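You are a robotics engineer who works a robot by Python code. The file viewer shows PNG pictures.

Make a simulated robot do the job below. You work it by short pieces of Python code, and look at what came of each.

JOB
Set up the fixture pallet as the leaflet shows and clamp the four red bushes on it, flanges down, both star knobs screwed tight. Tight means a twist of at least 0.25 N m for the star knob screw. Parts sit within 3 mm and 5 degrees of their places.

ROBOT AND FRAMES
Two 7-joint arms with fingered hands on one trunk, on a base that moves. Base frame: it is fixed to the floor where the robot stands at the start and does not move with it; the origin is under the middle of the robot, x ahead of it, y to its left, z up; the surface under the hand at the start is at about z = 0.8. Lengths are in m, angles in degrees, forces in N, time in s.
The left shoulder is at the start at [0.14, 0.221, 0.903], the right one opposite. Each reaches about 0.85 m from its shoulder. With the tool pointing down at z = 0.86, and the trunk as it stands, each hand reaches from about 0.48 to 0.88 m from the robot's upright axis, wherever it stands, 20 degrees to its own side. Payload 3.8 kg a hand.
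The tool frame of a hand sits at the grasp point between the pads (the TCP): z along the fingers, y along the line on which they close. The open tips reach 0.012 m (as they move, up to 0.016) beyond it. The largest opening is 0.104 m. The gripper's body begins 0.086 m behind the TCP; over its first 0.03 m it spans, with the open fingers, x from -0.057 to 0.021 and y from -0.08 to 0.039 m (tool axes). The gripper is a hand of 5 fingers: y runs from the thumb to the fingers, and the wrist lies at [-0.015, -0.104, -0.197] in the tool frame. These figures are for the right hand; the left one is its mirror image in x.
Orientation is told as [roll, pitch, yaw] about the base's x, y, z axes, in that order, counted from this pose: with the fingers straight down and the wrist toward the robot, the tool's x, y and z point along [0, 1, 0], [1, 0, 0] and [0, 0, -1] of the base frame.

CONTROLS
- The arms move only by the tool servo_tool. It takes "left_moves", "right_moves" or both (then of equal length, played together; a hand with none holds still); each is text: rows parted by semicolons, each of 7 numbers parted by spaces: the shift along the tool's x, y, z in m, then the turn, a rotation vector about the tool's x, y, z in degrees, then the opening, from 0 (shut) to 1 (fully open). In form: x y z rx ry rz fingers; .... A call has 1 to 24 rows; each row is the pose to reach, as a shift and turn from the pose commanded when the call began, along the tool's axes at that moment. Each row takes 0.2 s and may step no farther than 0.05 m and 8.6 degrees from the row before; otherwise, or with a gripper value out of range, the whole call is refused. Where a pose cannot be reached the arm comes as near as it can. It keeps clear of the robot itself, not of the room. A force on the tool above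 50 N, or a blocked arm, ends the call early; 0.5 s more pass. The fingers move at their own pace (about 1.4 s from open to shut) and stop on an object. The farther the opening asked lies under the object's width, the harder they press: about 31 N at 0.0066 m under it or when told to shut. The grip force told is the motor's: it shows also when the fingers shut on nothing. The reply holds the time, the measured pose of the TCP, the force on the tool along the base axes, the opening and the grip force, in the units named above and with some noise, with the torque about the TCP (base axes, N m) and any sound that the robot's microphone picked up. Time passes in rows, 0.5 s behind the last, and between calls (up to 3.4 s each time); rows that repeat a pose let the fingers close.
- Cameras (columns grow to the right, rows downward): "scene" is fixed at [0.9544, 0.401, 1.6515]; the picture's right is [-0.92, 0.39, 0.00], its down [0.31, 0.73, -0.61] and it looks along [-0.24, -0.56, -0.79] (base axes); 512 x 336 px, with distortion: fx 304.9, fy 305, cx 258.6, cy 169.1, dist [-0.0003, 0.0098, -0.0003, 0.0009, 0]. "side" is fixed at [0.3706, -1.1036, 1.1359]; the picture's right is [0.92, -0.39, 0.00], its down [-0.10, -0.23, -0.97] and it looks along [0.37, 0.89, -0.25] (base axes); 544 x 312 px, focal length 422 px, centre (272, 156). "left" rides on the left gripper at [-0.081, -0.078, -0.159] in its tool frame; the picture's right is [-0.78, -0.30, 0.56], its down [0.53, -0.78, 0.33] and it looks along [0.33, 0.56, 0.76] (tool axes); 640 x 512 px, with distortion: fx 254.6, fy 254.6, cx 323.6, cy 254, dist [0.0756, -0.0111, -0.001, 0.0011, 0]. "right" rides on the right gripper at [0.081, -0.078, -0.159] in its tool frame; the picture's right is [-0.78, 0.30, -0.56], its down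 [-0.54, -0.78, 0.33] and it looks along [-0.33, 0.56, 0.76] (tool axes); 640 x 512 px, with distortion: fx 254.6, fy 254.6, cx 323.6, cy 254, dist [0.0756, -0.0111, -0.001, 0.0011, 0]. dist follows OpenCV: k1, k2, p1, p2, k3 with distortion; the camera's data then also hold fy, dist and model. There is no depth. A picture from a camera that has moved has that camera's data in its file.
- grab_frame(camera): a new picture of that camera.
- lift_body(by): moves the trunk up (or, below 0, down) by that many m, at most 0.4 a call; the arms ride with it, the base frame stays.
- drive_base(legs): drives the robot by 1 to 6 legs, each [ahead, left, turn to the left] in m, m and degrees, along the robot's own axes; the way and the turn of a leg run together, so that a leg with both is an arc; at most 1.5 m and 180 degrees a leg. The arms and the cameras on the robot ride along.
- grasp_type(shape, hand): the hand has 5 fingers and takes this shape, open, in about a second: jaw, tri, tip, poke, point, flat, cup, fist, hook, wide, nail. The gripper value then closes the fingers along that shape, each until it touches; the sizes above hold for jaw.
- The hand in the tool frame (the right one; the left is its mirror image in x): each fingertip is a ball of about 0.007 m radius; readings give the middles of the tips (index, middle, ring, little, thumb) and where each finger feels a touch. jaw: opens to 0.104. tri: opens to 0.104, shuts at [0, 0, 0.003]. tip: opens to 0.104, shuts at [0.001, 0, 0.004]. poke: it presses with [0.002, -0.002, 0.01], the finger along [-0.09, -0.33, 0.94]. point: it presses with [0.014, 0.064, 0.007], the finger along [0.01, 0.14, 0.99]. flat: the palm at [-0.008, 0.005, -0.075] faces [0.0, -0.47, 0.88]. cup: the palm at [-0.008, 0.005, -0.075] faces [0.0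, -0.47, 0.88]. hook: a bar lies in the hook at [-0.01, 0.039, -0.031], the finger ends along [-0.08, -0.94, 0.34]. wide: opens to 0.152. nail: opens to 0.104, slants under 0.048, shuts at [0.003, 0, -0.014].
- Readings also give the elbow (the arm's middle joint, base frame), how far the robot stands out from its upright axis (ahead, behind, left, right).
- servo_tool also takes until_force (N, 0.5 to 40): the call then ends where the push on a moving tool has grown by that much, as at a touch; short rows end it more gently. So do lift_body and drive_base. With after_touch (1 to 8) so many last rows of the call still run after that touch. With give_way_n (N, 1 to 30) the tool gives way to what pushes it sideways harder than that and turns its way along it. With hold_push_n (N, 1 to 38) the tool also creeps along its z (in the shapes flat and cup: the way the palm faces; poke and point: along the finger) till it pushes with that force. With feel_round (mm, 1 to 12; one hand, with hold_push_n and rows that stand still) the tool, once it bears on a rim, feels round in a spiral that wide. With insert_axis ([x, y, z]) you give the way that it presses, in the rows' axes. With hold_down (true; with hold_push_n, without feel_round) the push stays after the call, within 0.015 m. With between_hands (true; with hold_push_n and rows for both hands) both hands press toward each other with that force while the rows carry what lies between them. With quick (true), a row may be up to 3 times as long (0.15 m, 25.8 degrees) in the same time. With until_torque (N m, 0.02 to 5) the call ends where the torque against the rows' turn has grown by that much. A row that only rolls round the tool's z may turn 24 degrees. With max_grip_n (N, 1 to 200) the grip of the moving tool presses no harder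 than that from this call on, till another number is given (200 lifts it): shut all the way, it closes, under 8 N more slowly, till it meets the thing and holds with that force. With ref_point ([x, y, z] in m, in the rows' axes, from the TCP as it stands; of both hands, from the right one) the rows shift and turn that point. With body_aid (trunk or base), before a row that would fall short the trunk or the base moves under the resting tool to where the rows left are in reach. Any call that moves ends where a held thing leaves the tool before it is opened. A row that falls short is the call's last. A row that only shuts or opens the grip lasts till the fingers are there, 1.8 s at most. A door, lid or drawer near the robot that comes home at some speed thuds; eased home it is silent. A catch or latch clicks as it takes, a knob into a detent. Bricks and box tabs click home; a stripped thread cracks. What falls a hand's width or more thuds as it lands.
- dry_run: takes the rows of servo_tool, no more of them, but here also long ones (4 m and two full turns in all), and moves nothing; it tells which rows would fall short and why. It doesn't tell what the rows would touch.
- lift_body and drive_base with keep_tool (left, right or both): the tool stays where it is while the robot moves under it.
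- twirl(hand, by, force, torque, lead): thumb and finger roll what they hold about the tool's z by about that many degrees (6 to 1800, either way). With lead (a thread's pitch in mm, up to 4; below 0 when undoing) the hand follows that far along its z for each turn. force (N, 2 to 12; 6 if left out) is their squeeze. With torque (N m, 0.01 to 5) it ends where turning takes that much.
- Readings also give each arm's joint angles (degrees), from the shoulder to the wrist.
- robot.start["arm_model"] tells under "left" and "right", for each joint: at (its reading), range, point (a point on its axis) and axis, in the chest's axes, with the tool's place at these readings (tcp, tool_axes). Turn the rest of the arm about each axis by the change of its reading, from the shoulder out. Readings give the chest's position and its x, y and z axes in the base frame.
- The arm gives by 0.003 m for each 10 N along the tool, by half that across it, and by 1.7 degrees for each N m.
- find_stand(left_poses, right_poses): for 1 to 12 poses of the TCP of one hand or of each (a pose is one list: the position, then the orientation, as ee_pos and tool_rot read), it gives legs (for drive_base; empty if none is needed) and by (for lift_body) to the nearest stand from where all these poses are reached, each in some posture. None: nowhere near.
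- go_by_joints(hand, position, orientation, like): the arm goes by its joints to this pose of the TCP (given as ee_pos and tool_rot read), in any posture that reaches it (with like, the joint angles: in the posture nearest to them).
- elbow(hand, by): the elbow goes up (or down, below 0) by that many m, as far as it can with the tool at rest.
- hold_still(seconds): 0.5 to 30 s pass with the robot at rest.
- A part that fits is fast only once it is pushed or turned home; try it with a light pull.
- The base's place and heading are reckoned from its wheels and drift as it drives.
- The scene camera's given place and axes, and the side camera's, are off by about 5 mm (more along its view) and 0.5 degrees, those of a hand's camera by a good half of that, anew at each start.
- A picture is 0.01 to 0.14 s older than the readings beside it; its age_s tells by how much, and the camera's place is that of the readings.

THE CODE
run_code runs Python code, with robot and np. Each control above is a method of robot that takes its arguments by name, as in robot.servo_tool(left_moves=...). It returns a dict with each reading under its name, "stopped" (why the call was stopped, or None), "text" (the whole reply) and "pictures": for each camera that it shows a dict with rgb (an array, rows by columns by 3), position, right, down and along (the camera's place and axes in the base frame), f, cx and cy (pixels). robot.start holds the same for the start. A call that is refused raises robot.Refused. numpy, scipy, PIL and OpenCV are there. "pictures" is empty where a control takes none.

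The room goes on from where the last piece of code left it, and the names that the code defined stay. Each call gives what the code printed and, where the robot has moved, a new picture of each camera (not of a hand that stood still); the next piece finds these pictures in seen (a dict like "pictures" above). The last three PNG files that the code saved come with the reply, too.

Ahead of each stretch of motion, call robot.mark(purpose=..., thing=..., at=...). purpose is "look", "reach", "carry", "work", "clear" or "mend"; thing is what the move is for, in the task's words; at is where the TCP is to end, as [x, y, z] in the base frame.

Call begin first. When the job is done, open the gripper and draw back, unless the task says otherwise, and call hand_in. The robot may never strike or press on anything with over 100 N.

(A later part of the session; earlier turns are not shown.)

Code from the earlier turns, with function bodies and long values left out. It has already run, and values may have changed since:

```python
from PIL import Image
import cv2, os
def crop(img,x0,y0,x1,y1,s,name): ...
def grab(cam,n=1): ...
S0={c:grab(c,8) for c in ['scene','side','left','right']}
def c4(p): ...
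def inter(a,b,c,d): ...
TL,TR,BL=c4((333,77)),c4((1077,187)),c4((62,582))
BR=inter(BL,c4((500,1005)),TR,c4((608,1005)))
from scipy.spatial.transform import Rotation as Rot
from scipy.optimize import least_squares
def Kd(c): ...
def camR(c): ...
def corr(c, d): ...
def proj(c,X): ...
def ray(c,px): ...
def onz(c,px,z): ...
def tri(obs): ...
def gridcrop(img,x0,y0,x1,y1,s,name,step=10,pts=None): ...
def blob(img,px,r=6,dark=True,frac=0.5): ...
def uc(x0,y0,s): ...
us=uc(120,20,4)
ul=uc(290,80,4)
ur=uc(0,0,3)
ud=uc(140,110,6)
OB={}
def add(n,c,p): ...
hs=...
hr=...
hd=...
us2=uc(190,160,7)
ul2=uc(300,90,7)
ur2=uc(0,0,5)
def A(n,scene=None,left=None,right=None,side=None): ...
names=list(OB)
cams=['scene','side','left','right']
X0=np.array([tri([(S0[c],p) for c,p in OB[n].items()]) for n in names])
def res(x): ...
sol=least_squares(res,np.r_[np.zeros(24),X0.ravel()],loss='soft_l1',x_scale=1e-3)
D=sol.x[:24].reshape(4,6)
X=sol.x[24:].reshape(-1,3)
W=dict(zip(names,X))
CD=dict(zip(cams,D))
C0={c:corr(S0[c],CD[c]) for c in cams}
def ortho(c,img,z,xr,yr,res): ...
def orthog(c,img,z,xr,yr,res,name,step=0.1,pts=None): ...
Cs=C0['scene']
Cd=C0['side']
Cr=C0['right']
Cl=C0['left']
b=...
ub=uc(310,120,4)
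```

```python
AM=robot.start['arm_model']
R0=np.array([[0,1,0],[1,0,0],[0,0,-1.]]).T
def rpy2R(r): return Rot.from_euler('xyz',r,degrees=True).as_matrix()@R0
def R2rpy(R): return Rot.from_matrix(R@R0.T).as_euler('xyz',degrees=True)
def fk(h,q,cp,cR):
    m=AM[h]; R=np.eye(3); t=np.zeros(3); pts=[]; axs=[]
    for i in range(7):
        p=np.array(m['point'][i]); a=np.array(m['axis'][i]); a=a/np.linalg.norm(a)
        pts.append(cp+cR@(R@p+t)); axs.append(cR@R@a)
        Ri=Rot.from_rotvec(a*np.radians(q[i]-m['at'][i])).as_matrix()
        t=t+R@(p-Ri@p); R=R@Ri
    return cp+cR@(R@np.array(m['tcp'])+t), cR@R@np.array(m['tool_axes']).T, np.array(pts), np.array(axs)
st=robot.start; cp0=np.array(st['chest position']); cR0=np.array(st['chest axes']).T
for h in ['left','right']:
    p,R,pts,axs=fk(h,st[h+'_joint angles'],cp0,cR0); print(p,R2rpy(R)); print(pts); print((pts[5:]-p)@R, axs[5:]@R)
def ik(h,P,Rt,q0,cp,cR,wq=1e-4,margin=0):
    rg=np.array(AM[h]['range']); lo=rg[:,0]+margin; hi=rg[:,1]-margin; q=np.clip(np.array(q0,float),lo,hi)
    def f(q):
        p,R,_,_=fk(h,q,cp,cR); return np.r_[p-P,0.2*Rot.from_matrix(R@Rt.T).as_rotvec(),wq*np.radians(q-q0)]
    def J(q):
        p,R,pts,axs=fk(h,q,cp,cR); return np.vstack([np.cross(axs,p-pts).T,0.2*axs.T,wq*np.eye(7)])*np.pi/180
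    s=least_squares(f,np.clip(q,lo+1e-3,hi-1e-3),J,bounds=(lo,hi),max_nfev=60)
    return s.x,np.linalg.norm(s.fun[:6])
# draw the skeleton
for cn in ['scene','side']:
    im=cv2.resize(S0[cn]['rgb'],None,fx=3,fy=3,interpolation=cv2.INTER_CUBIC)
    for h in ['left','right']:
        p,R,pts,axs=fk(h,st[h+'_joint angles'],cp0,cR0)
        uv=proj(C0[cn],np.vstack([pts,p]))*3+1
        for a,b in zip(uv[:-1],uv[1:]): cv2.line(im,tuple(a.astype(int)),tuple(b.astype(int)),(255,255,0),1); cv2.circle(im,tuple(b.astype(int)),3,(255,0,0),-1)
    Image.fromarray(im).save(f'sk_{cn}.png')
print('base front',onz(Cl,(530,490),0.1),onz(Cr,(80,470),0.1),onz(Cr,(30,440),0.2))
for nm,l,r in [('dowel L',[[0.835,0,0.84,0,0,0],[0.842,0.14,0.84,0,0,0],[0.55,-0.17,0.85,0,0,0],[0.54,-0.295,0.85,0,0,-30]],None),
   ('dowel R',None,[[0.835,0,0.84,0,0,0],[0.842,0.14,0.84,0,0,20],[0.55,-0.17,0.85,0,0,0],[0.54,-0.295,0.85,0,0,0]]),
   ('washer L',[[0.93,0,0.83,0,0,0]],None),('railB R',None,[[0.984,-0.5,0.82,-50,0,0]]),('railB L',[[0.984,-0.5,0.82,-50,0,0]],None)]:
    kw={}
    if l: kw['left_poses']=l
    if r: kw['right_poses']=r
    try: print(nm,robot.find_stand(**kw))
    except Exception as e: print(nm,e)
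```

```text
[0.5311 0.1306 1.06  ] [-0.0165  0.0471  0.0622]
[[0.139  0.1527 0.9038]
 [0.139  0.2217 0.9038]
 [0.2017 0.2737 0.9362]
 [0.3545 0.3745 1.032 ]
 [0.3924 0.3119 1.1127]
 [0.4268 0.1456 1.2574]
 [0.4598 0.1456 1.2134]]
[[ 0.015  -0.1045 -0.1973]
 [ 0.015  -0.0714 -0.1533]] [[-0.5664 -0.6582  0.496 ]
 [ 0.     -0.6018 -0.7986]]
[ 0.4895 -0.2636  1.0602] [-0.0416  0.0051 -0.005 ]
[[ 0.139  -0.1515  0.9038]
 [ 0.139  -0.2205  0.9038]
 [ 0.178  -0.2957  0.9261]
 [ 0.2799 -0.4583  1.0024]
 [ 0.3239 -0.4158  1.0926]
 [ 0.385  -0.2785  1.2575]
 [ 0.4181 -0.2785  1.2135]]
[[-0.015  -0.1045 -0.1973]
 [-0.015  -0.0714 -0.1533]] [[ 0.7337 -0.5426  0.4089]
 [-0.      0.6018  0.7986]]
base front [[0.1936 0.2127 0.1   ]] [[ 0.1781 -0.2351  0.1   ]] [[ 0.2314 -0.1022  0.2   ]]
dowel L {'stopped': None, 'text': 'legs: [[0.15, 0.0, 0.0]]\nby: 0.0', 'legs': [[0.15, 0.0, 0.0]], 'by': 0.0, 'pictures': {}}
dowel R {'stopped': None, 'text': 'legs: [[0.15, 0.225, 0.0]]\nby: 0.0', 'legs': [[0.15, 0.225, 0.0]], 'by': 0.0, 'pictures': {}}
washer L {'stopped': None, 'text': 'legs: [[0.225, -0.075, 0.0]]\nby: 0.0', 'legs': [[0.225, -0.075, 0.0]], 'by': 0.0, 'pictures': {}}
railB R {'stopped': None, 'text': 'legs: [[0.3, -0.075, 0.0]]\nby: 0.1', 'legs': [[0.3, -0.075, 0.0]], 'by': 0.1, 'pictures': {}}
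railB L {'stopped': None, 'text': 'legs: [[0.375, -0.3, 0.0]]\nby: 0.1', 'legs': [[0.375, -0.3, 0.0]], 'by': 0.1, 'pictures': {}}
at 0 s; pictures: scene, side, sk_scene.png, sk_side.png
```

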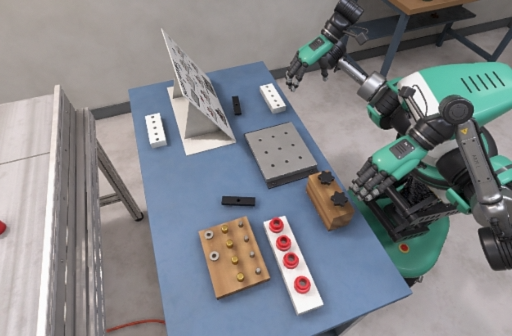

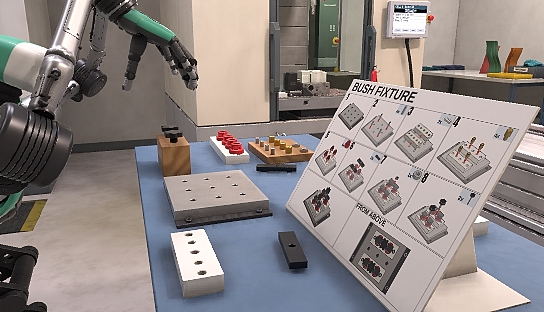

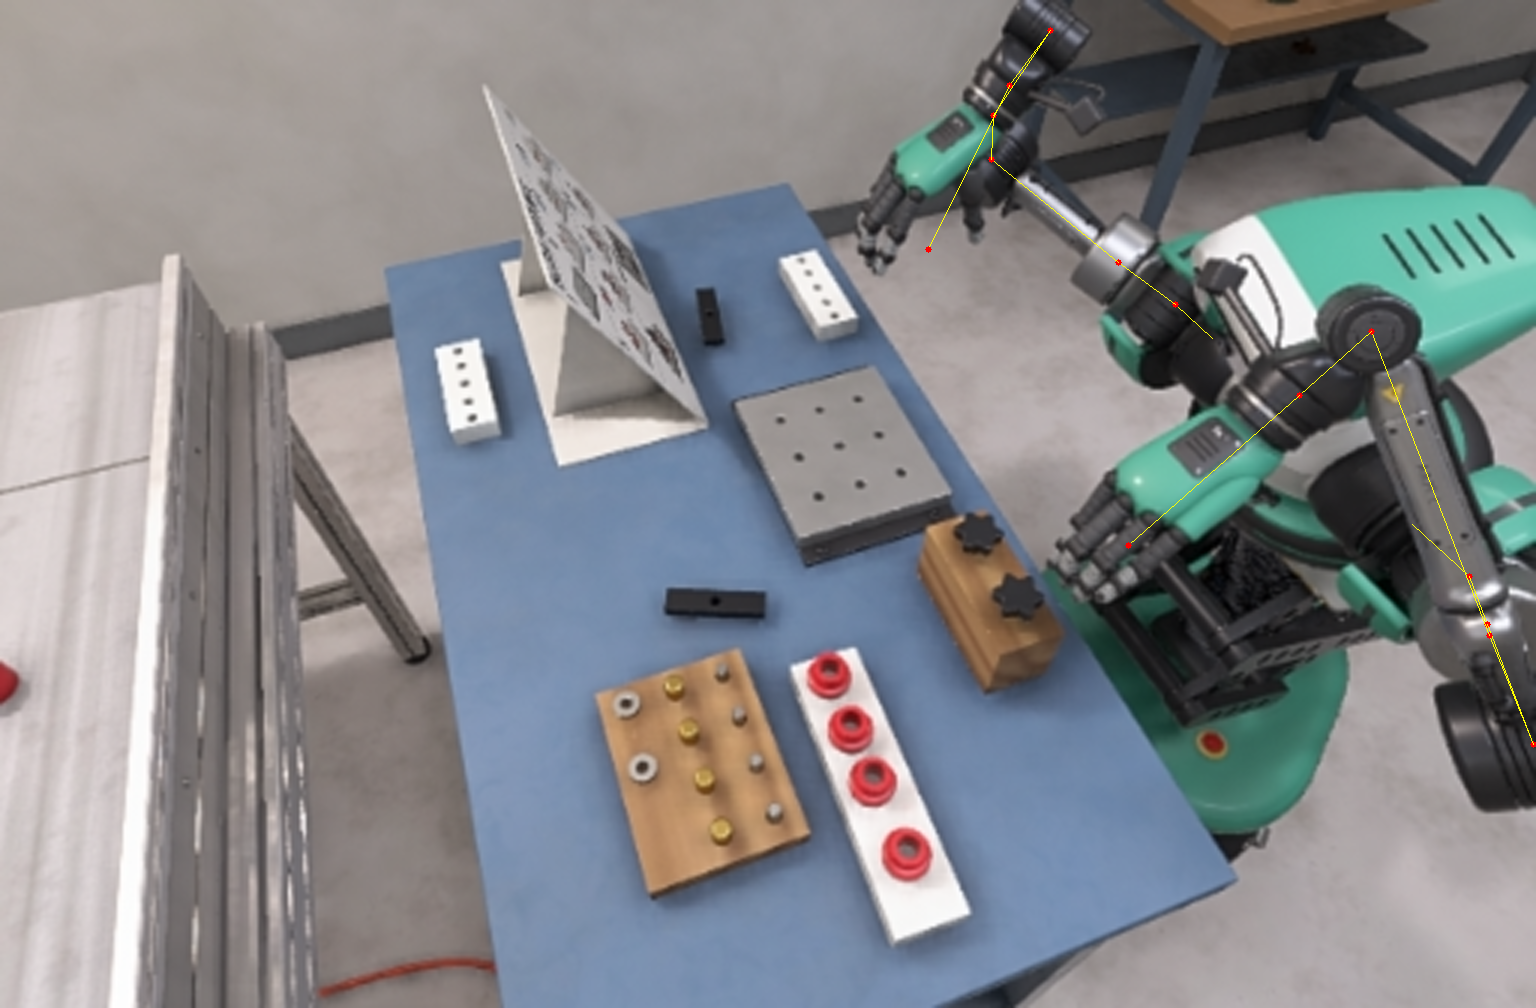

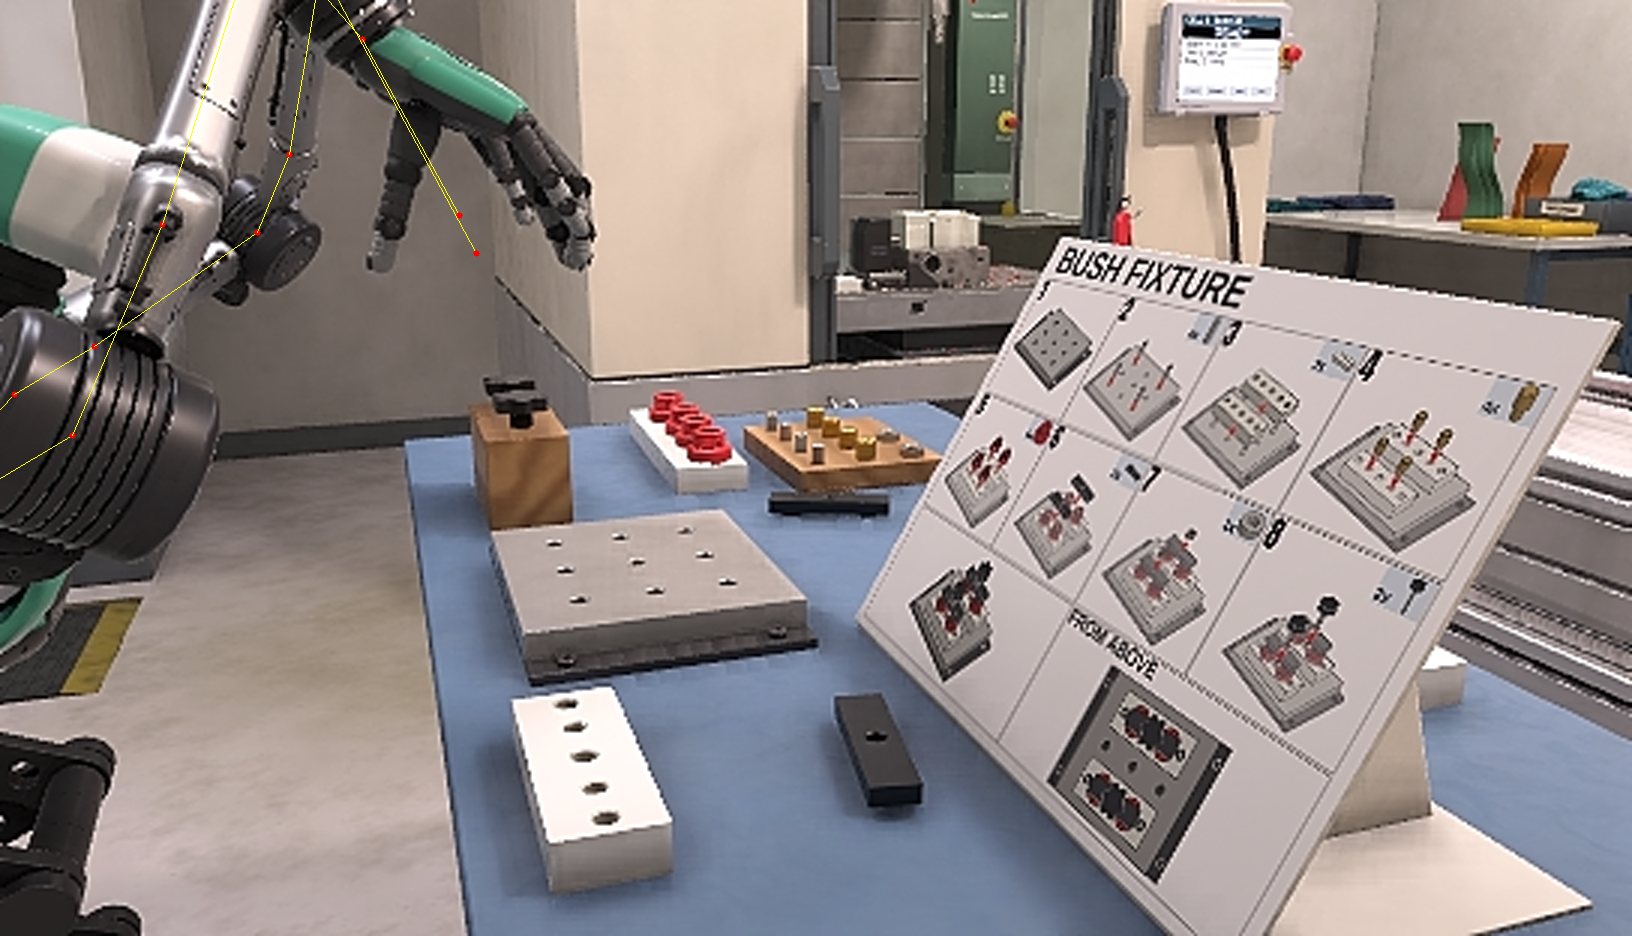

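```python
def fs(l=None,r=None):
    kw={}
    if l: kw['left_poses']=[list(map(float,p)) for p in l]
    if r: kw['right_poses']=[list(map(float,p)) for p in r]
    x=robot.find_stand(**kw); return x.get('legs'),x.get('by')
for yp in [-30,-50,-70]:
  for yt in [0,-25]:
    L=[[0.835,0,0.835,0,0,yt],[0.892,0.14,0.835,0,0,yt],[0.935,-0.014,0.83,0,0,yt],[0.938,0.053,0.83,0,0,yt],[0.546,-0.168,0.84,0,0,yp],[0.538,-0.295,0.84,0,0,yp],[0.642,-0.30,0.84,0,0,yp],[0.542,-0.23,1.0,0,0,yp],[0.75,0.22,0.84,0,0,yt]]
    print('L',yp,yt,fs(L), 'with knobs',fs(L+[[0.552,-0.01,0.91,0,0,yp],[0.558,0.067,1.0,0,0,yp]]))
    Rr=[[0.542,-0.2315,0.84,0,0,-3.6],[0.645,-0.238,0.84,0,0,-3.6],[0.492,-0.514,0.815,0,0,-3.6],[0.542,-0.23,0.93,0,0,-3.6]]
    print('  +R',fs(L,Rr))
for yp in [0,30,60]:
    Rr=[[0.835,0,0.835,0,0,30],[0.892,0.14,0.835,0,0,30],[0.938,0.053,0.83,0,0,30],[0.546,-0.168,0.84,0,0,yp],[0.538,-0.295,0.84,0,0,yp],[0.642,-0.30,0.84,0,0,yp],[0.542,-0.23,1.0,0,0,yp],[0.75,0.22,0.84,0,0,30]]
    print('R',yp,fs(None,Rr))
# head / chest front
print(tri([(Cs,(1195/3,255/3)),(Cd,(135/3,200/3))]), 'knee',tri([(Cs,(1185/3,700/3)),(Cd,(115/3,920/3))]))
```

```text
L -30 0 ([[0.225, 0.0, 0.0], [0.0, 0.0, -15.0]], 0.1) with knobs ([[0.15, 0.075, 0.0], [0.0, 0.0, -30.0]], 0.0)
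  +R ([[0.15, 0.075, 0.0], [0.0, 0.0, -30.0]], 0.0)
L -30 -25 ([[0.225, 0.0, 0.0], [0.0, 0.0, -15.0]], 0.1) with knobs ([[0.15, 0.075, 0.0], [0.0, 0.0, -30.0]], 0.0)
  +R ([[0.15, 0.075, 0.0], [0.0, 0.0, -30.0]], 0.0)
L -50 0 ([[0.225, 0.0, 0.0], [0.0, 0.0, -15.0]], 0.1) with knobs ([[0.15, 0.075, 0.0], [0.0, 0.0, -30.0]], 0.0)
  +R ([[0.15, 0.075, 0.0], [0.0, 0.0, -30.0]], 0.0)
L -50 -25 ([[0.225, 0.0, 0.0], [0.0, 0.0, -15.0]], 0.1) with knobs ([[0.15, 0.075, 0.0], [0.0, 0.0, -30.0]], 0.0)
  +R ([[0.15, 0.075, 0.0], [0.0, 0.0, -30.0]], 0.0)
L -70 0 ([[0.15, -0.075, 0.0], [0.0, 0.0, -15.0]], 0.0) with knobs ([[0.15, -0.075, 0.0], [0.0, 0.0, -15.0]], 0.0)
  +R ([[0.15, 0.0, 0.0], [0.0, 0.0, -30.0]], 0.0)
L -70 -25 ([[0.15, 0.0, 0.0], [0.0, 0.0, -30.0]], 0.0) with knobs ([[0.15, 0.0, 0.0], [0.0, 0.0, -30.0]], 0.0)
  +R ([[0.15, 0.0, 0.0], [0.0, 0.0, -30.0]], 0.0)
R 0 ([[0.15, 0.15, 0.0], [0.0, 0.0, 30.0]], 0.0)
R 30 ([[0.15, 0.15, 0.0], [0.0, 0.0, 15.0]], 0.0)
R 60 ([[0.225, 0.15, 0.0]], 0.0)
[ 0.2851 -0.1114  1.092 ] knee [0.1721 0.1004 0.4254]
at 0 s; pictures: scene, side
```

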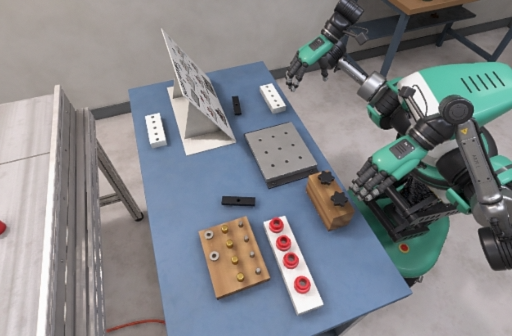

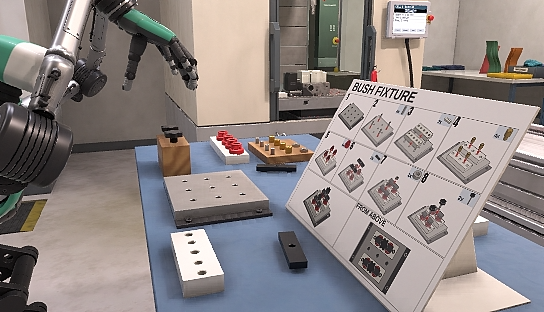

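```python
def gam(im,g=0.6): return (255*(im/255.)**g).astype(np.uint8)
crop(gam(S0['scene']['rgb']),280,200,512,336,5,'a.png')
crop(gam(S0['right']['rgb']),0,270,500,512,3,'b.png')
crop(gam(S0['left']['rgb']),180,300,640,512,3,'c.png')
print(onz(Cr,(275,408),0.0),onz(Cr,(420,490),0.75))
```

```text
[[ 0.4578 -0.7682  0.    ]] [[ 0.3988 -0.7796  0.75  ]]
at 0 s; pictures: a.png, b.png, c.png
```

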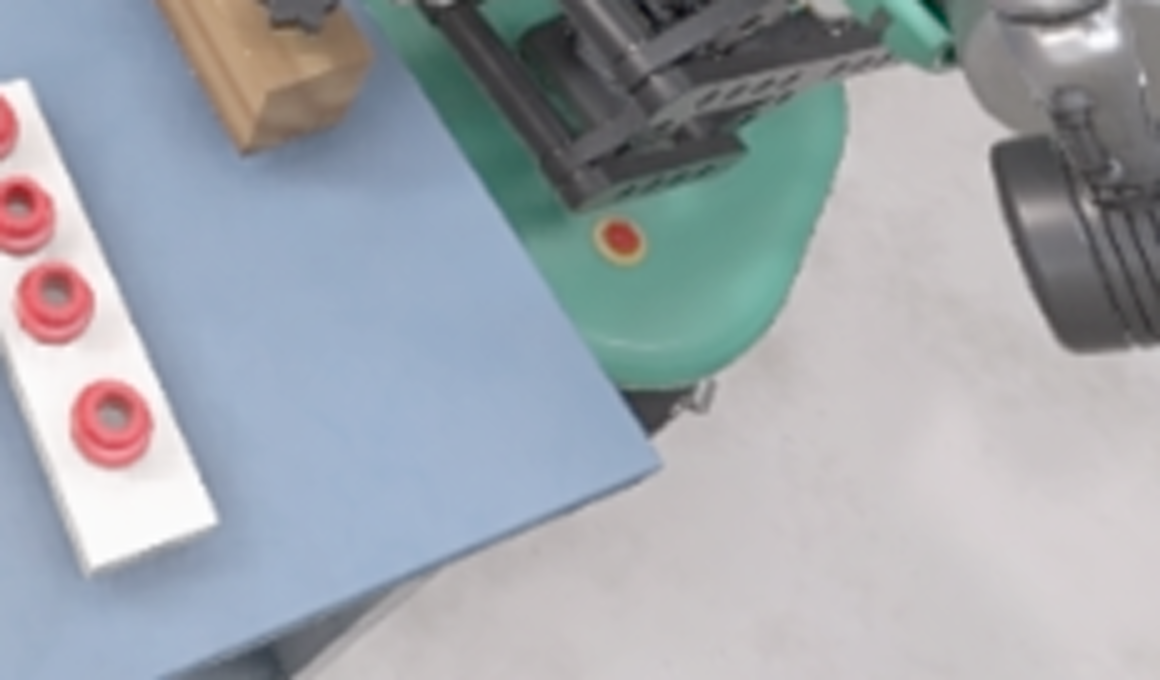

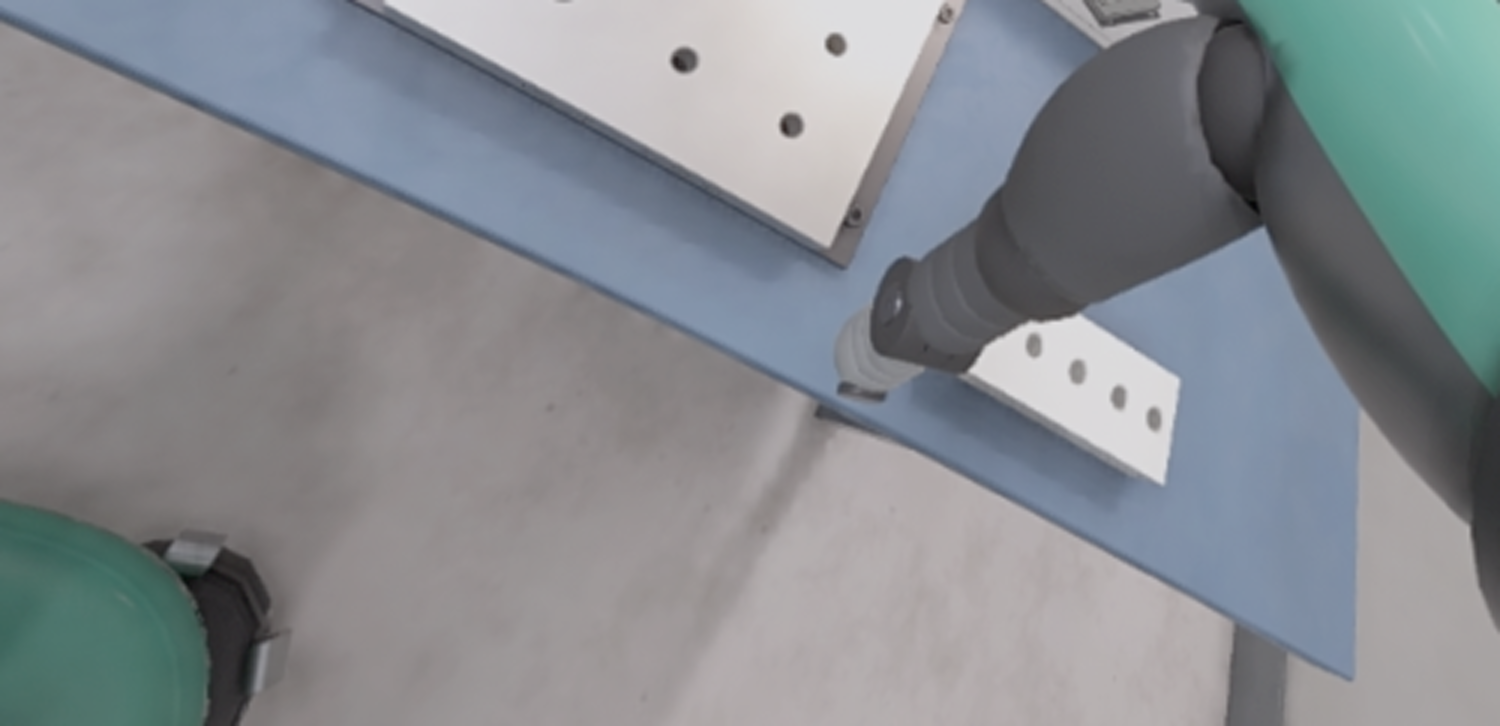

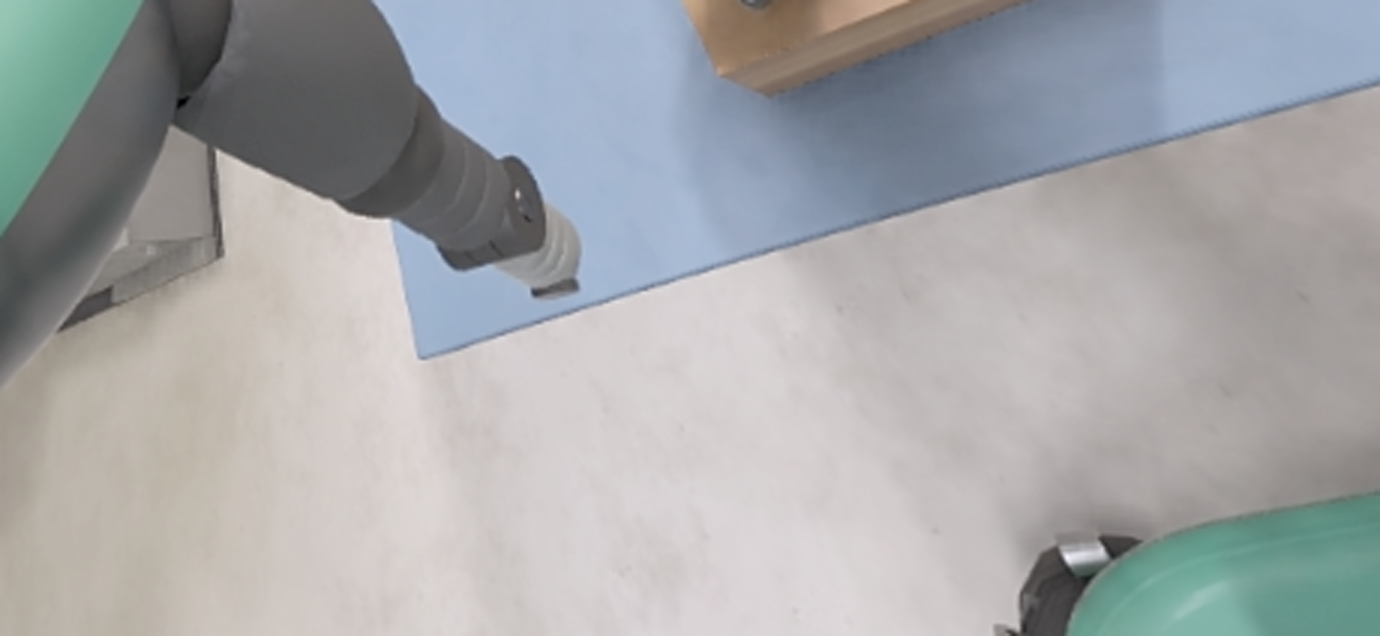

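```python
LOG=[]
STATE=dict(robot.start)
def show(r,hands=('left','right')):
    print('t',r.get('time_s'),'stopped:',r.get('stopped'))
    for l in r['text'].split('\n'):
        k=l.split(':')[0]
        if k in('time_s',): continue
        if k.startswith('left_') and 'left' not in hands: continue
        if k.startswith('right_') and 'right' not in hands: continue
        print('  ',l)
def upd(r):
    STATE.update({k:v for k,v in r.items() if k!='pictures'}); LOG.append({k:v for k,v in r.items() if k!='pictures'}); return r
robot.mark(purpose='reach',thing='dowel pins',at=[0.8335,-0.0075,0.84])
r=upd(robot.lift_body(by=0.17,keep_tool='both')); show(r)
```

```text
t 3.2 stopped: None
   left_ee_pos: [0.5315, 0.1292, 1.0575]
   left_tool_rot: [0.0, 0.0, 0.0]
   left_force: [0.4, 0.2, -0.1]
   left_ft_torque: [0.01, 0.01, 0.02]
   left_finger_gap: 0.1036
   left_gripper_force: 0.1
   left_shape: jaw
   left_fingertips: [[-0.0062, 0.0572, 0.0031], [0.0117, 0.0589, 0.0039], [0.0278, 0.0604, -0.001], [0.0431, 0.057, -0.0183], [-0.0002, -0.0594, 0.0013]]
   left_joint angles: [110.0, 47.9, -76.8, 111.2, 70.5, -89.5, 61.3]
   left_elbow: [0.2751, 0.417, 1.1564]
   right_ee_pos: [0.4906, -0.2632, 1.0575]
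   right_tool_rot: [-0.1, 0.1, -0.1]
   right_force: [0.2, 0.2, -0.1]
   right_ft_torque: [0.03, -0.01, 0.02]
   right_finger_gap: 0.1037
   right_gripper_force: 0.1
   right_shape: jaw
   right_fingertips: [[0.0065, 0.0586, 0.0032], [-0.0101, 0.0583, 0.0042], [-0.028, 0.0586, -0.0003], [-0.0428, 0.0567, -0.0189], [0.0002, -0.0587, 0.0024]]
   right_joint angles: [113.1, 74.3, -78.1, 120.7, -101.4, 83.5, -133.6]
   right_elbow: [0.1636, -0.4922, 1.1451]
   trunk travel left (down, up): [-0.195, 0.261]
   robot x, y, heading: [-0.0005, -0.0005, 0.2]
   stands out: [0.608, 0.316, 0.488, 0.564]
   chest position: [0.0222, 0.0, 1.1189]
   chest axes: [[0.9838, 0.0, -0.1795], [0.0, 1.0, 0.0001], [0.1795, -0.0001, 0.9838]]
at 3 s; pictures: scene, side
```

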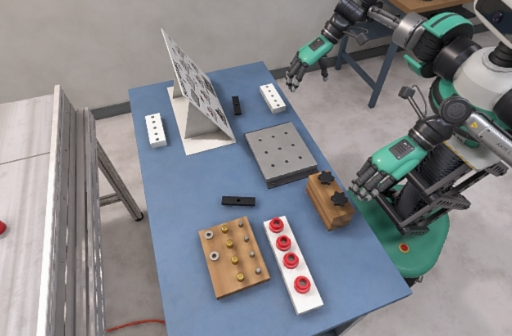

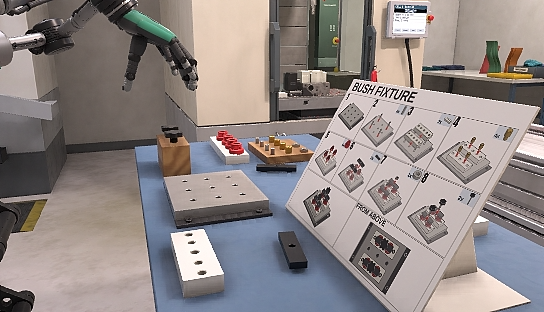

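```python
S1={c:grab(c,4) for c in ['scene','side','left','right']}
gridcrop(gam(S1['scene']['rgb'],0.7),330,0,512,290,5,'a.png')
gridcrop(gam(S1['side']['rgb'],0.7),0,0,170,312,4,'b.png')
Image.fromarray(np.hstack([gam(S1['left']['rgb']),gam(S1['right']['rgb'])])).save('c.png')
```

```text
at 3 s; pictures: a.png, b.png, c.png
```

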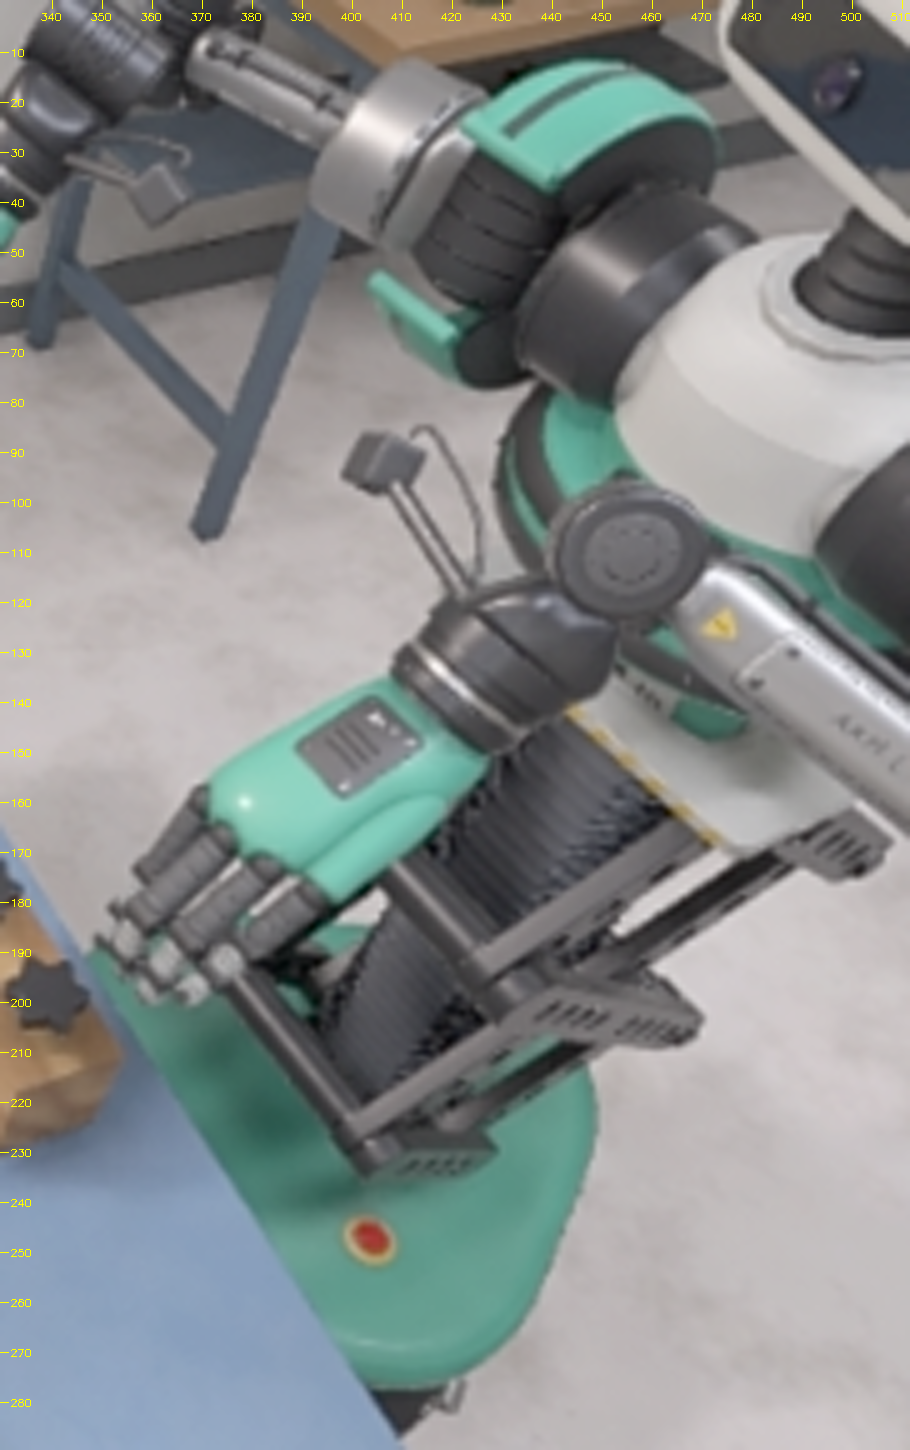

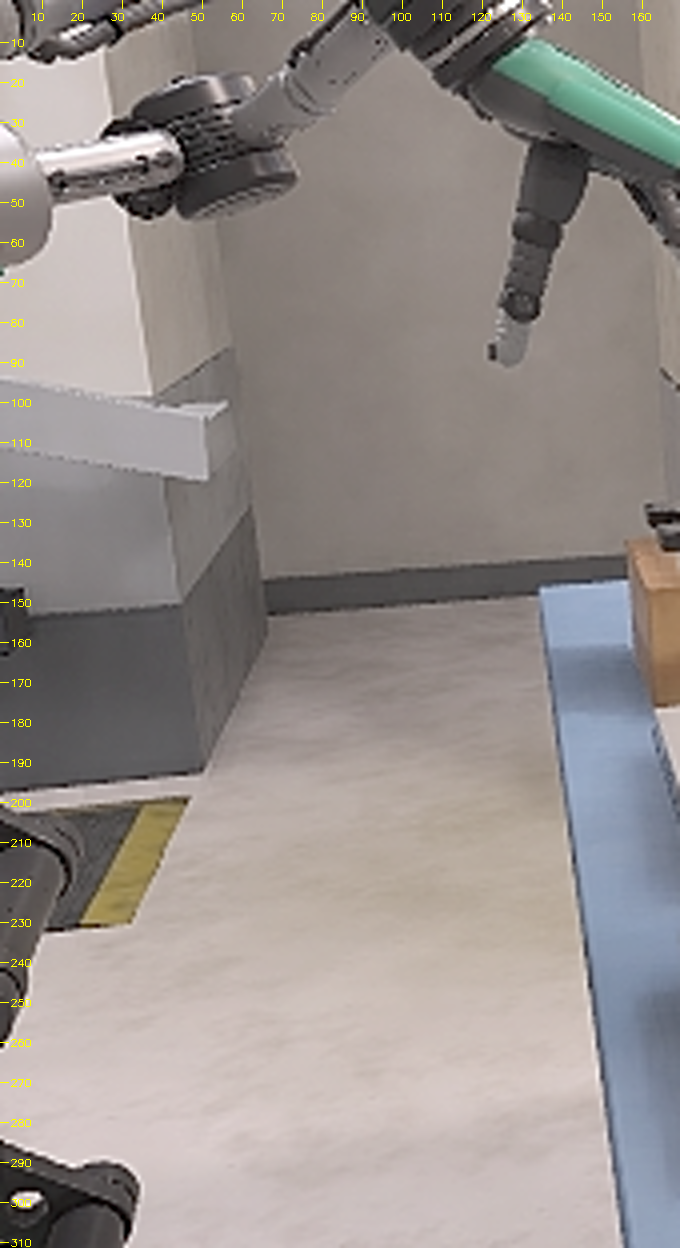

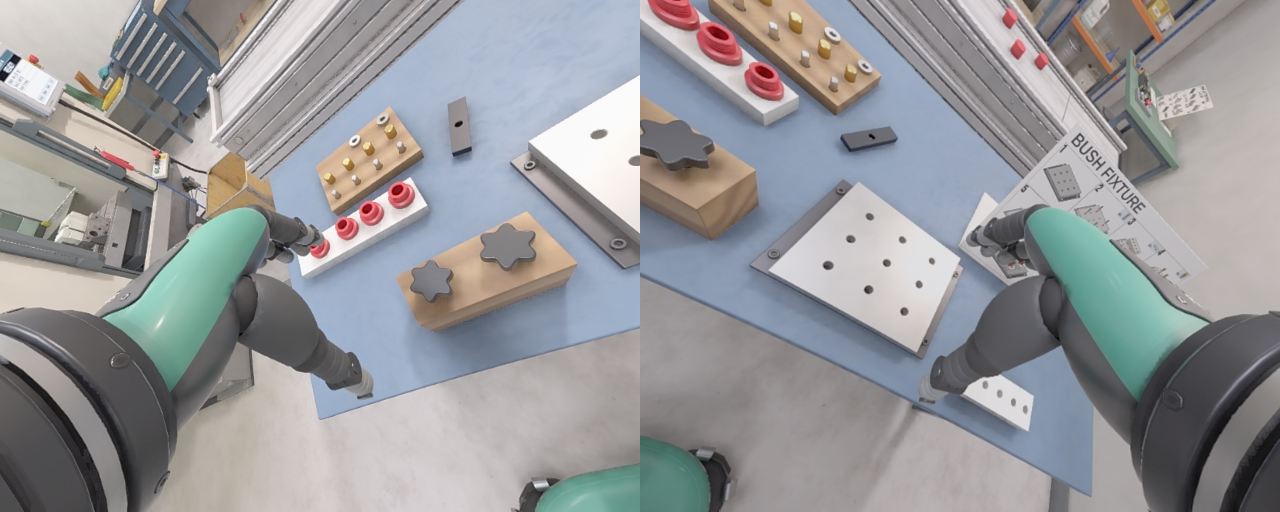

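```python
print('knee',tri([(Cs,(428,196)),(Cd,(14,212))]),tri([(Cs,(400,227)),(Cd,(29,295))]))
for z in (0.72,0.76,0.8): print('waist',onz(Cs,(474,168),z),onz(Cs,(443,141),z))
cp1=np.array(STATE['chest position']); cR1=np.array(STATE['chest axes']).T
def chest_at(x,y,hd,cp=None,cR=None):
    cp=cp1 if cp is None else cp; cR=cR1 if cR is None else cR
    Rz=Rot.from_euler('z',hd,degrees=True).as_matrix(); return Rz@cp+np.array([x,y,0]),Rz@cR
qL=np.array(STATE['left_joint angles']); qR=np.array(STATE['right_joint angles'])
def evalposes(h,poses,cp,cR,q0,verbose=True):
    out=[]
    for nm,p in poses.items():
        q,e=ik(h,np.array(p[:3]),rpy2R(p[3:]),q0,cp,cR,margin=3)
        _,_,pts,_=fk(h,q,cp,cR); out.append(e)
        if verbose: print(f'  {nm:8s} e={e*1000:5.1f} q={np.round(q)} elbow={np.round(pts[3],2)} wr_d={np.linalg.norm(pts[5]-pts[1]):.3f}')
    return out
LP={'d0':[0.8335,-0.0075,0.838,0,0,-20],'p3':[0.892,0.138,0.838,0,0,-10],'w0':[0.932,-0.014,0.833,0,0,-20],'w1':[0.938,0.053,0.833,0,0,-15],'b3':[0.75,0.22,0.845,0,0,-3.6],
 'h00':[0.546,-0.168,0.85,0,0,-60],'h02':[0.538,-0.295,0.85,0,0,-60],'h22':[0.642,-0.30,0.85,0,0,-50],'kn':[0.542,-0.23,1.0,0,0,-60],'k0':[0.552,-0.01,0.91,0,0,-60],'k1':[0.558,0.067,1.0,0,0,-60],'barA':[0.808,-0.098,0.812,0,0,-116],'barN':[0.542,-0.2315,0.89,0,0,-3.6],'barF':[0.645,-0.238,0.89,0,0,-3.6]}
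RP={'rA':[0.492,-0.514,0.815,0,0,-3.6],'rN':[0.542,-0.2315,0.845,0,0,-3.6],'rNup':[0.542,-0.2315,0.90,0,0,-3.6],'rF':[0.645,-0.238,0.845,0,0,-3.6],'barB':[0.647,-0.533,0.812,0,0,-14],'barA':[0.808,-0.098,0.812,0,0,64],'barN':[0.542,-0.2315,0.93,0,0,-3.6]}
for stand in [(0.22,0.0,-20),(0.25,-0.05,-10),(0.22,0.0,0)]:
    print(stand); cp,cR=chest_at(*stand)
    evalposes('left',LP,cp,cR,qL); evalposes('right',RP,cp,cR,qR)
```

```text
knee [0.1511 0.1002 0.7128] [0.1574 0.0957 0.4679]
waist [[-0.097   0.0731  0.72  ]] [[-0.0927 -0.0833  0.72  ]]
waist [[-0.052   0.0873  0.76  ]] [[-0.0479 -0.0625  0.76  ]]
waist [[-0.0069  0.1014  0.8   ]] [[-0.003  -0.0417  0.8   ]]
(0.22, 0.0, -20)
  d0       e=  0.0 q=[ 86.  56. -85. 106.  49. -63.  59.] elbow=[0.6  0.34 1.07] wr_d=0.421
  p3       e=  0.0 q=[ 88.  71. -88. 100.  57. -55.  50.] elbow=[0.56 0.4  1.09] wr_d=0.446
  w0       e=  0.0 q=[ 87.  45. -84.  79.  57. -56.  43.] elbow=[0.63 0.28 1.06] wr_d=0.515
  w1       e=  0.0 q=[ 88.  53. -86.  83.  58. -54.  44.] elbow=[0.61 0.32 1.07] wr_d=0.503
  b3       e=  0.0 q=[ 90. 102. -95. 132.  49. -56.  61.] elbow=[0.42 0.47 1.12] wr_d=0.307
  h00      e=  0.0 q=[ 90.  34. -94. 132.  44. -71.  65.] elbow=[0.64 0.23 1.06] wr_d=0.306
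  h02      e=  0.0 q=[ 91.   9. -94. 107.  47. -70.  65.] elbow=[0.63 0.1  1.07] wr_d=0.416
  h22      e=  0.0 q=[ 92.  11. -92.  94.  50. -67.  61.] elbow=[0.63 0.11 1.07] wr_d=0.465
  kn       e=  0.0 q=[106.  21. -80. 120.  69. -80.  61.] elbow=[0.64 0.16 1.15] wr_d=0.362
  k0       e= 52.5 q=[ 123.   66. -111.  141.   84.  -57.   36.] elbow=[0.57 0.38 1.16] wr_d=0.265
  k1       e= 52.5 q=[ 149.   88. -114.  141.  111.  -73.   14.] elbow=[0.48 0.45 1.13] wr_d=0.265
  barA     e=  0.0 q=[ 85.  32. -82.  63. 114. -71. -74.] elbow=[0.64 0.22 1.05] wr_d=0.560
  barN     e=  0.0 q=[ 100.    1.  -94.  110.   57. -107.  121.] elbow=[0.62 0.06 1.11] wr_d=0.407
  barF     e=  0.0 q=[  97.    9.  -91.  100.   51. -100.  105.] elbow=[0.63 0.1  1.1 ] wr_d=0.446
  rA       e=  0.0 q=[  19.  110.  -39.  120.  -94.   19. -169.] elbow=[ 0.12 -0.5   1.2 ] wr_d=0.361
  rN       e= 15.0 q=[  44.   53.  -51.  141. -145.   86. -127.] elbow=[ 0.24 -0.48  0.96] wr_d=0.265
  rNup     e= 20.8 q=[  58.   52.  -51.  141. -131.   93. -125.] elbow=[ 0.28 -0.49  0.99] wr_d=0.265
  rF       e=  0.0 q=[  93.   50.  -95.  124. -134.   66. -113.] elbow=[ 0.33 -0.49  1.08] wr_d=0.346
  barB     e=  0.0 q=[  89.   71.  -93.   96. -112.   43. -152.] elbow=[ 0.22 -0.52  1.09] wr_d=0.461
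  barA     e= 71.6 q=[ 118.    5. -134.   84.  -90.    9. -169.] elbow=[ 0.47 -0.33  1.18] wr_d=0.501
  barN     e= 20.2 q=[  59.   49.  -44.  141. -128.  100. -127.] elbow=[ 0.29 -0.48  0.99] wr_d=0.265
(0.25, -0.05, -10)
  d0       e=  0.0 q=[ 88.  52. -89. 107.  51. -61.  56.] elbow=[0.58 0.33 1.07] wr_d=0.415
  p3       e=  0.0 q=[ 87.  64. -86.  99.  58. -54.  44.] elbow=[0.54 0.38 1.08] wr_d=0.450
  w0       e=  0.0 q=[ 89.  39. -88.  81.  59. -54.  40.] elbow=[0.61 0.27 1.07] wr_d=0.512
  w1       e=  0.0 q=[ 87.  47. -85.  83.  59. -54.  40.] elbow=[0.59 0.31 1.06] wr_d=0.503
  b3       e=  0.0 q=[ 93.  96. -96. 130.  52. -53.  54.] elbow=[0.4  0.45 1.11] wr_d=0.318
  h00      e=  0.0 q=[ 89.  31. -95. 137.  43. -70.  62.] elbow=[0.63 0.24 1.06] wr_d=0.284
  h02      e=  0.0 q=[ 91.   5. -95. 114.  46. -71.  65.] elbow=[0.63 0.1  1.06] wr_d=0.390
  h22      e=  0.0 q=[ 92.   7. -93. 101.  49. -67.  61.] elbow=[0.64 0.11 1.07] wr_d=0.442
  kn       e=  0.0 q=[106.  17. -78. 125.  71. -79.  61.] elbow=[0.64 0.16 1.15] wr_d=0.339
  k0       e= 58.6 q=[ 120.   65. -108.  141.   91.  -55.   24.] elbow=[0.53 0.38 1.15] wr_d=0.265
  k1       e= 51.0 q=[ 148.   88. -114.  141.  116.  -72.    3.] elbow=[0.43 0.44 1.13] wr_d=0.265
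  barA     e=  0.0 q=[ 87.  27. -85.  65. 115. -72. -75.] elbow=[0.63 0.21 1.05] wr_d=0.555
  barN     e=  0.0 q=[ 106.   -4.  -97.  116.   62. -103.  125.] elbow=[0.62 0.06 1.14] wr_d=0.379
  barF     e=  0.0 q=[  98.    4.  -92.  106.   51. -100.  106.] elbow=[0.64 0.1  1.1 ] wr_d=0.421
  rA       e=  0.0 q=[  82.  126.  -99.  136. -108.   29. -169.] elbow=[ 0.09 -0.5   1.15] wr_d=0.288
  rN       e= 61.9 q=[  40.   42.  -48.  141. -149.  108. -122.] elbow=[ 0.37 -0.48  0.92] wr_d=0.265
  rNup     e= 66.0 q=[  61.   45.  -52.  141. -128.  112. -113.] elbow=[ 0.42 -0.5   0.98] wr_d=0.265
  rF       e=  0.0 q=[  89.   60.  -94.  138. -140.   76. -101.] elbow=[ 0.4  -0.54  1.08] wr_d=0.279
  barB     e=  0.0 q=[  93.   94. -101.  116. -122.   43. -139.] elbow=[ 0.23 -0.57  1.11] wr_d=0.378
  barA     e= 43.2 q=[ 117.   17. -130.   92.  -90.   16. -169.] elbow=[ 0.54 -0.39  1.18] wr_d=0.473
  barN     e= 64.3 q=[  71.   46.  -54.  141. -118.  112. -109.] elbow=[ 0.43 -0.51  1.02] wr_d=0.265
(0.22, 0.0, 0)
  d0       e=  0.0 q=[ 91.  24. -90.  85.  54. -59.  50.] elbow=[0.56 0.31 1.07] wr_d=0.499
  p3       e=  0.0 q=[ 90.  36. -87.  78.  59. -55.  41.] elbow=[0.53 0.37 1.07] wr_d=0.519
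  w0       e=  0.0 q=[ 90.   6. -85.  46.  65. -51.  26.] elbow=[0.57 0.22 1.06] wr_d=0.593
  w1       e=  0.0 q=[ 89.  16. -83.  54.  62. -53.  29.] elbow=[0.56 0.27 1.06] wr_d=0.580
  b3       e=  0.0 q=[ 86.  67. -86. 118.  50. -61.  57.] elbow=[0.42 0.48 1.08] wr_d=0.373
  h00      e=  0.0 q=[ 91.  12. -94. 117.  50. -64.  53.] elbow=[0.57 0.25 1.06] wr_d=0.374
  h02      e=  0.0 q=[ 92. -13. -95.  91.  53. -62.  53.] elbow=[0.56 0.13 1.07] wr_d=0.476
  h22      e=  0.0 q=[ 94. -15. -95.  74.  58. -58.  48.] elbow=[0.55 0.12 1.08] wr_d=0.532
  kn       e=  0.0 q=[107.  -1. -80. 105.  71. -72.  50.] elbow=[0.57 0.19 1.15] wr_d=0.426
  k0       e=  0.0 q=[ 94.  48. -86. 141.  66. -62.  38.] elbow=[0.5  0.42 1.09] wr_d=0.267
  k1       e=  4.1 q=[113.  65. -83. 141.  97. -63.  19.] elbow=[0.43 0.47 1.15] wr_d=0.265
  barA     e= 10.5 q=[ 90. -16. -91.  11. 124. -80. -95.] elbow=[0.55 0.11 1.06] wr_d=0.623
  barN     e=  0.0 q=[  99.  -19.  -93.   96.   54. -100.  109.] elbow=[0.55 0.1  1.1 ] wr_d=0.460
  barF     e=  0.0 q=[100. -16. -94.  81.  54. -89.  95.] elbow=[0.55 0.11 1.11] wr_d=0.510
  rA       e=  0.0 q=[  30.  135.  -78.  126. -120.   -9. -138.] elbow=[ 0.22 -0.45  1.29] wr_d=0.334
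  rN       e= 70.5 q=[   6.   55.   -3.  141. -134.   94. -136.] elbow=[ 0.3  -0.46  0.94] wr_d=0.265
  rNup     e= 74.4 q=[  22.   54.   -4.  141. -124.  108. -134.] elbow=[ 0.34 -0.46  0.95] wr_d=0.265
  rF       e=  0.0 q=[  92.   83.  -96.  140. -138.   66. -108.] elbow=[ 0.35 -0.51  1.1 ] wr_d=0.269
  barB     e=  0.0 q=[  97.  106. -104.  108. -111.   38. -153.] elbow=[ 0.23 -0.51  1.11] wr_d=0.411
  barA     e= 48.5 q=[ 126.   30. -144.   98.  -91.    9. -169.] elbow=[ 0.53 -0.35  1.2 ] wr_d=0.451
  barN     e= 72.5 q=[  31.   56.   -5.  141. -117.  112. -131.] elbow=[ 0.37 -0.46  0.97] wr_d=0.265
at 3 s; pictures: none, as the robot has not moved
```

```python
import time
LP2={'p3':[0.892,0.138,0.838,0,0,-10],'w0':[0.932,-0.014,0.833,0,0,-30],'b3':[0.75,0.22,0.90,0,0,-3.6],'h00':[0.546,-0.168,0.9,0,0,-50],'h02':[0.538,-0.295,0.85,0,0,-50],'barA':[0.808,-0.098,0.812,0,0,-116],'barF':[0.645,-0.238,0.89,0,0,-3.6],'k0':[0.552,-0.01,0.91,0,0,-110],'k1':[0.558,0.067,0.98,0,0,-130]}
RP2={'rA':[0.492,-0.514,0.815,0,0,-3.6],'rN':[0.542,-0.2315,0.845,0,0,-3.6],'barB':[0.647,-0.533,0.812,0,0,-14],'barN':[0.542,-0.2315,0.93,0,0,-3.6]}
t=time.time(); out=[]
for x in (0.16,0.19,0.22):
  for y in (-0.03,0.02,0.07,0.12):
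    for hd in (-15,-25,-35):
        cp,cR=chest_at(x,y,hd); es=[];mg=[]
        for h,PP,q0 in (('left',LP2,qL),('right',RP2,qR)):
            rg=np.array(AM[h]['range'])
            for nm,p in PP.items():
                q,e=ik(h,np.array(p[:3]),rpy2R(p[3:]),q0,cp,cR,margin=3); pts=fk(h,q,cp,cR)[2]; d=np.linalg.norm(pts[5]-pts[1])
                mg.append((min(d-0.265,0.61-d)-e,nm))
        mg.sort(); out.append((mg[0][0],x,y,hd,[(round(a,3),b) for a,b in mg[:4]]))
out.sort(reverse=True)
for o in out[:10]: print(o)
print(time.time()-t)
```

```text
(np.float64(0.02131022062496672), 0.16, -0.03, -25, [(np.float64(0.021), 'barA'), (np.float64(0.023), 'h00'), (np.float64(0.034), 'k0'), (np.float64(0.051), 'barN')])
(np.float64(0.020736480643800733), 0.19, 0.02, -25, [(np.float64(0.021), 'k0'), (np.float64(0.022), 'barN'), (np.float64(0.03), 'rN'), (np.float64(0.034), 'barA')])
(np.float64(0.016535785217168336), 0.22, 0.12, -25, [(np.float64(0.017), 'barA'), (np.float64(0.018), 'b3'), (np.float64(0.023), 'barN'), (np.float64(0.031), 'rN')])
(np.float64(0.014189179418803441), 0.19, 0.07, -25, [(np.float64(0.014), 'barA'), (np.float64(0.032), 'barN'), (np.float64(0.04), 'rN'), (np.float64(0.043), 'b3')])
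(np.float64(0.012724530568800258), 0.16, 0.02, -35, [(np.float64(0.013), 'k0'), (np.float64(0.024), 'h00'), (np.float64(0.038), 'barB'), (np.float64(0.042), 'barA')])
(np.float64(0.009445990661344151), 0.16, 0.07, -35, [(np.float64(0.009), 'barB'), (np.float64(0.024), 'barA'), (np.float64(0.032), 'k0'), (np.float64(0.046), 'b3')])
(np.float64(0.006200000001530349), 0.16, 0.02, -25, [(np.float64(0.006), 'barA'), (np.float64(0.045), 'w0'), (np.float64(0.049), 'k0'), (np.float64(0.052), 'barN')])
(np.float64(0.005060998151427469), 0.19, 0.07, -35, [(np.float64(0.005), 'k0'), (np.float64(0.016), 'b3'), (np.float64(0.024), 'k1'), (np.float64(0.031), 'barB')])
(np.float64(0.0049014852656026845), 0.19, -0.03, -25, [(np.float64(0.005), 'h00'), (np.float64(0.005), 'k0'), (np.float64(0.021), 'barN'), (np.float64(0.029), 'rN')])
(np.float64(0.0036841829566694267), 0.22, 0.07, -25, [(np.float64(0.004), 'barN'), (np.float64(0.012), 'rN'), (np.float64(0.013), 'b3'), (np.float64(0.019), 'k0')])
43.74917721748352
at 3 s; pictures: none, as the robot has not moved
```

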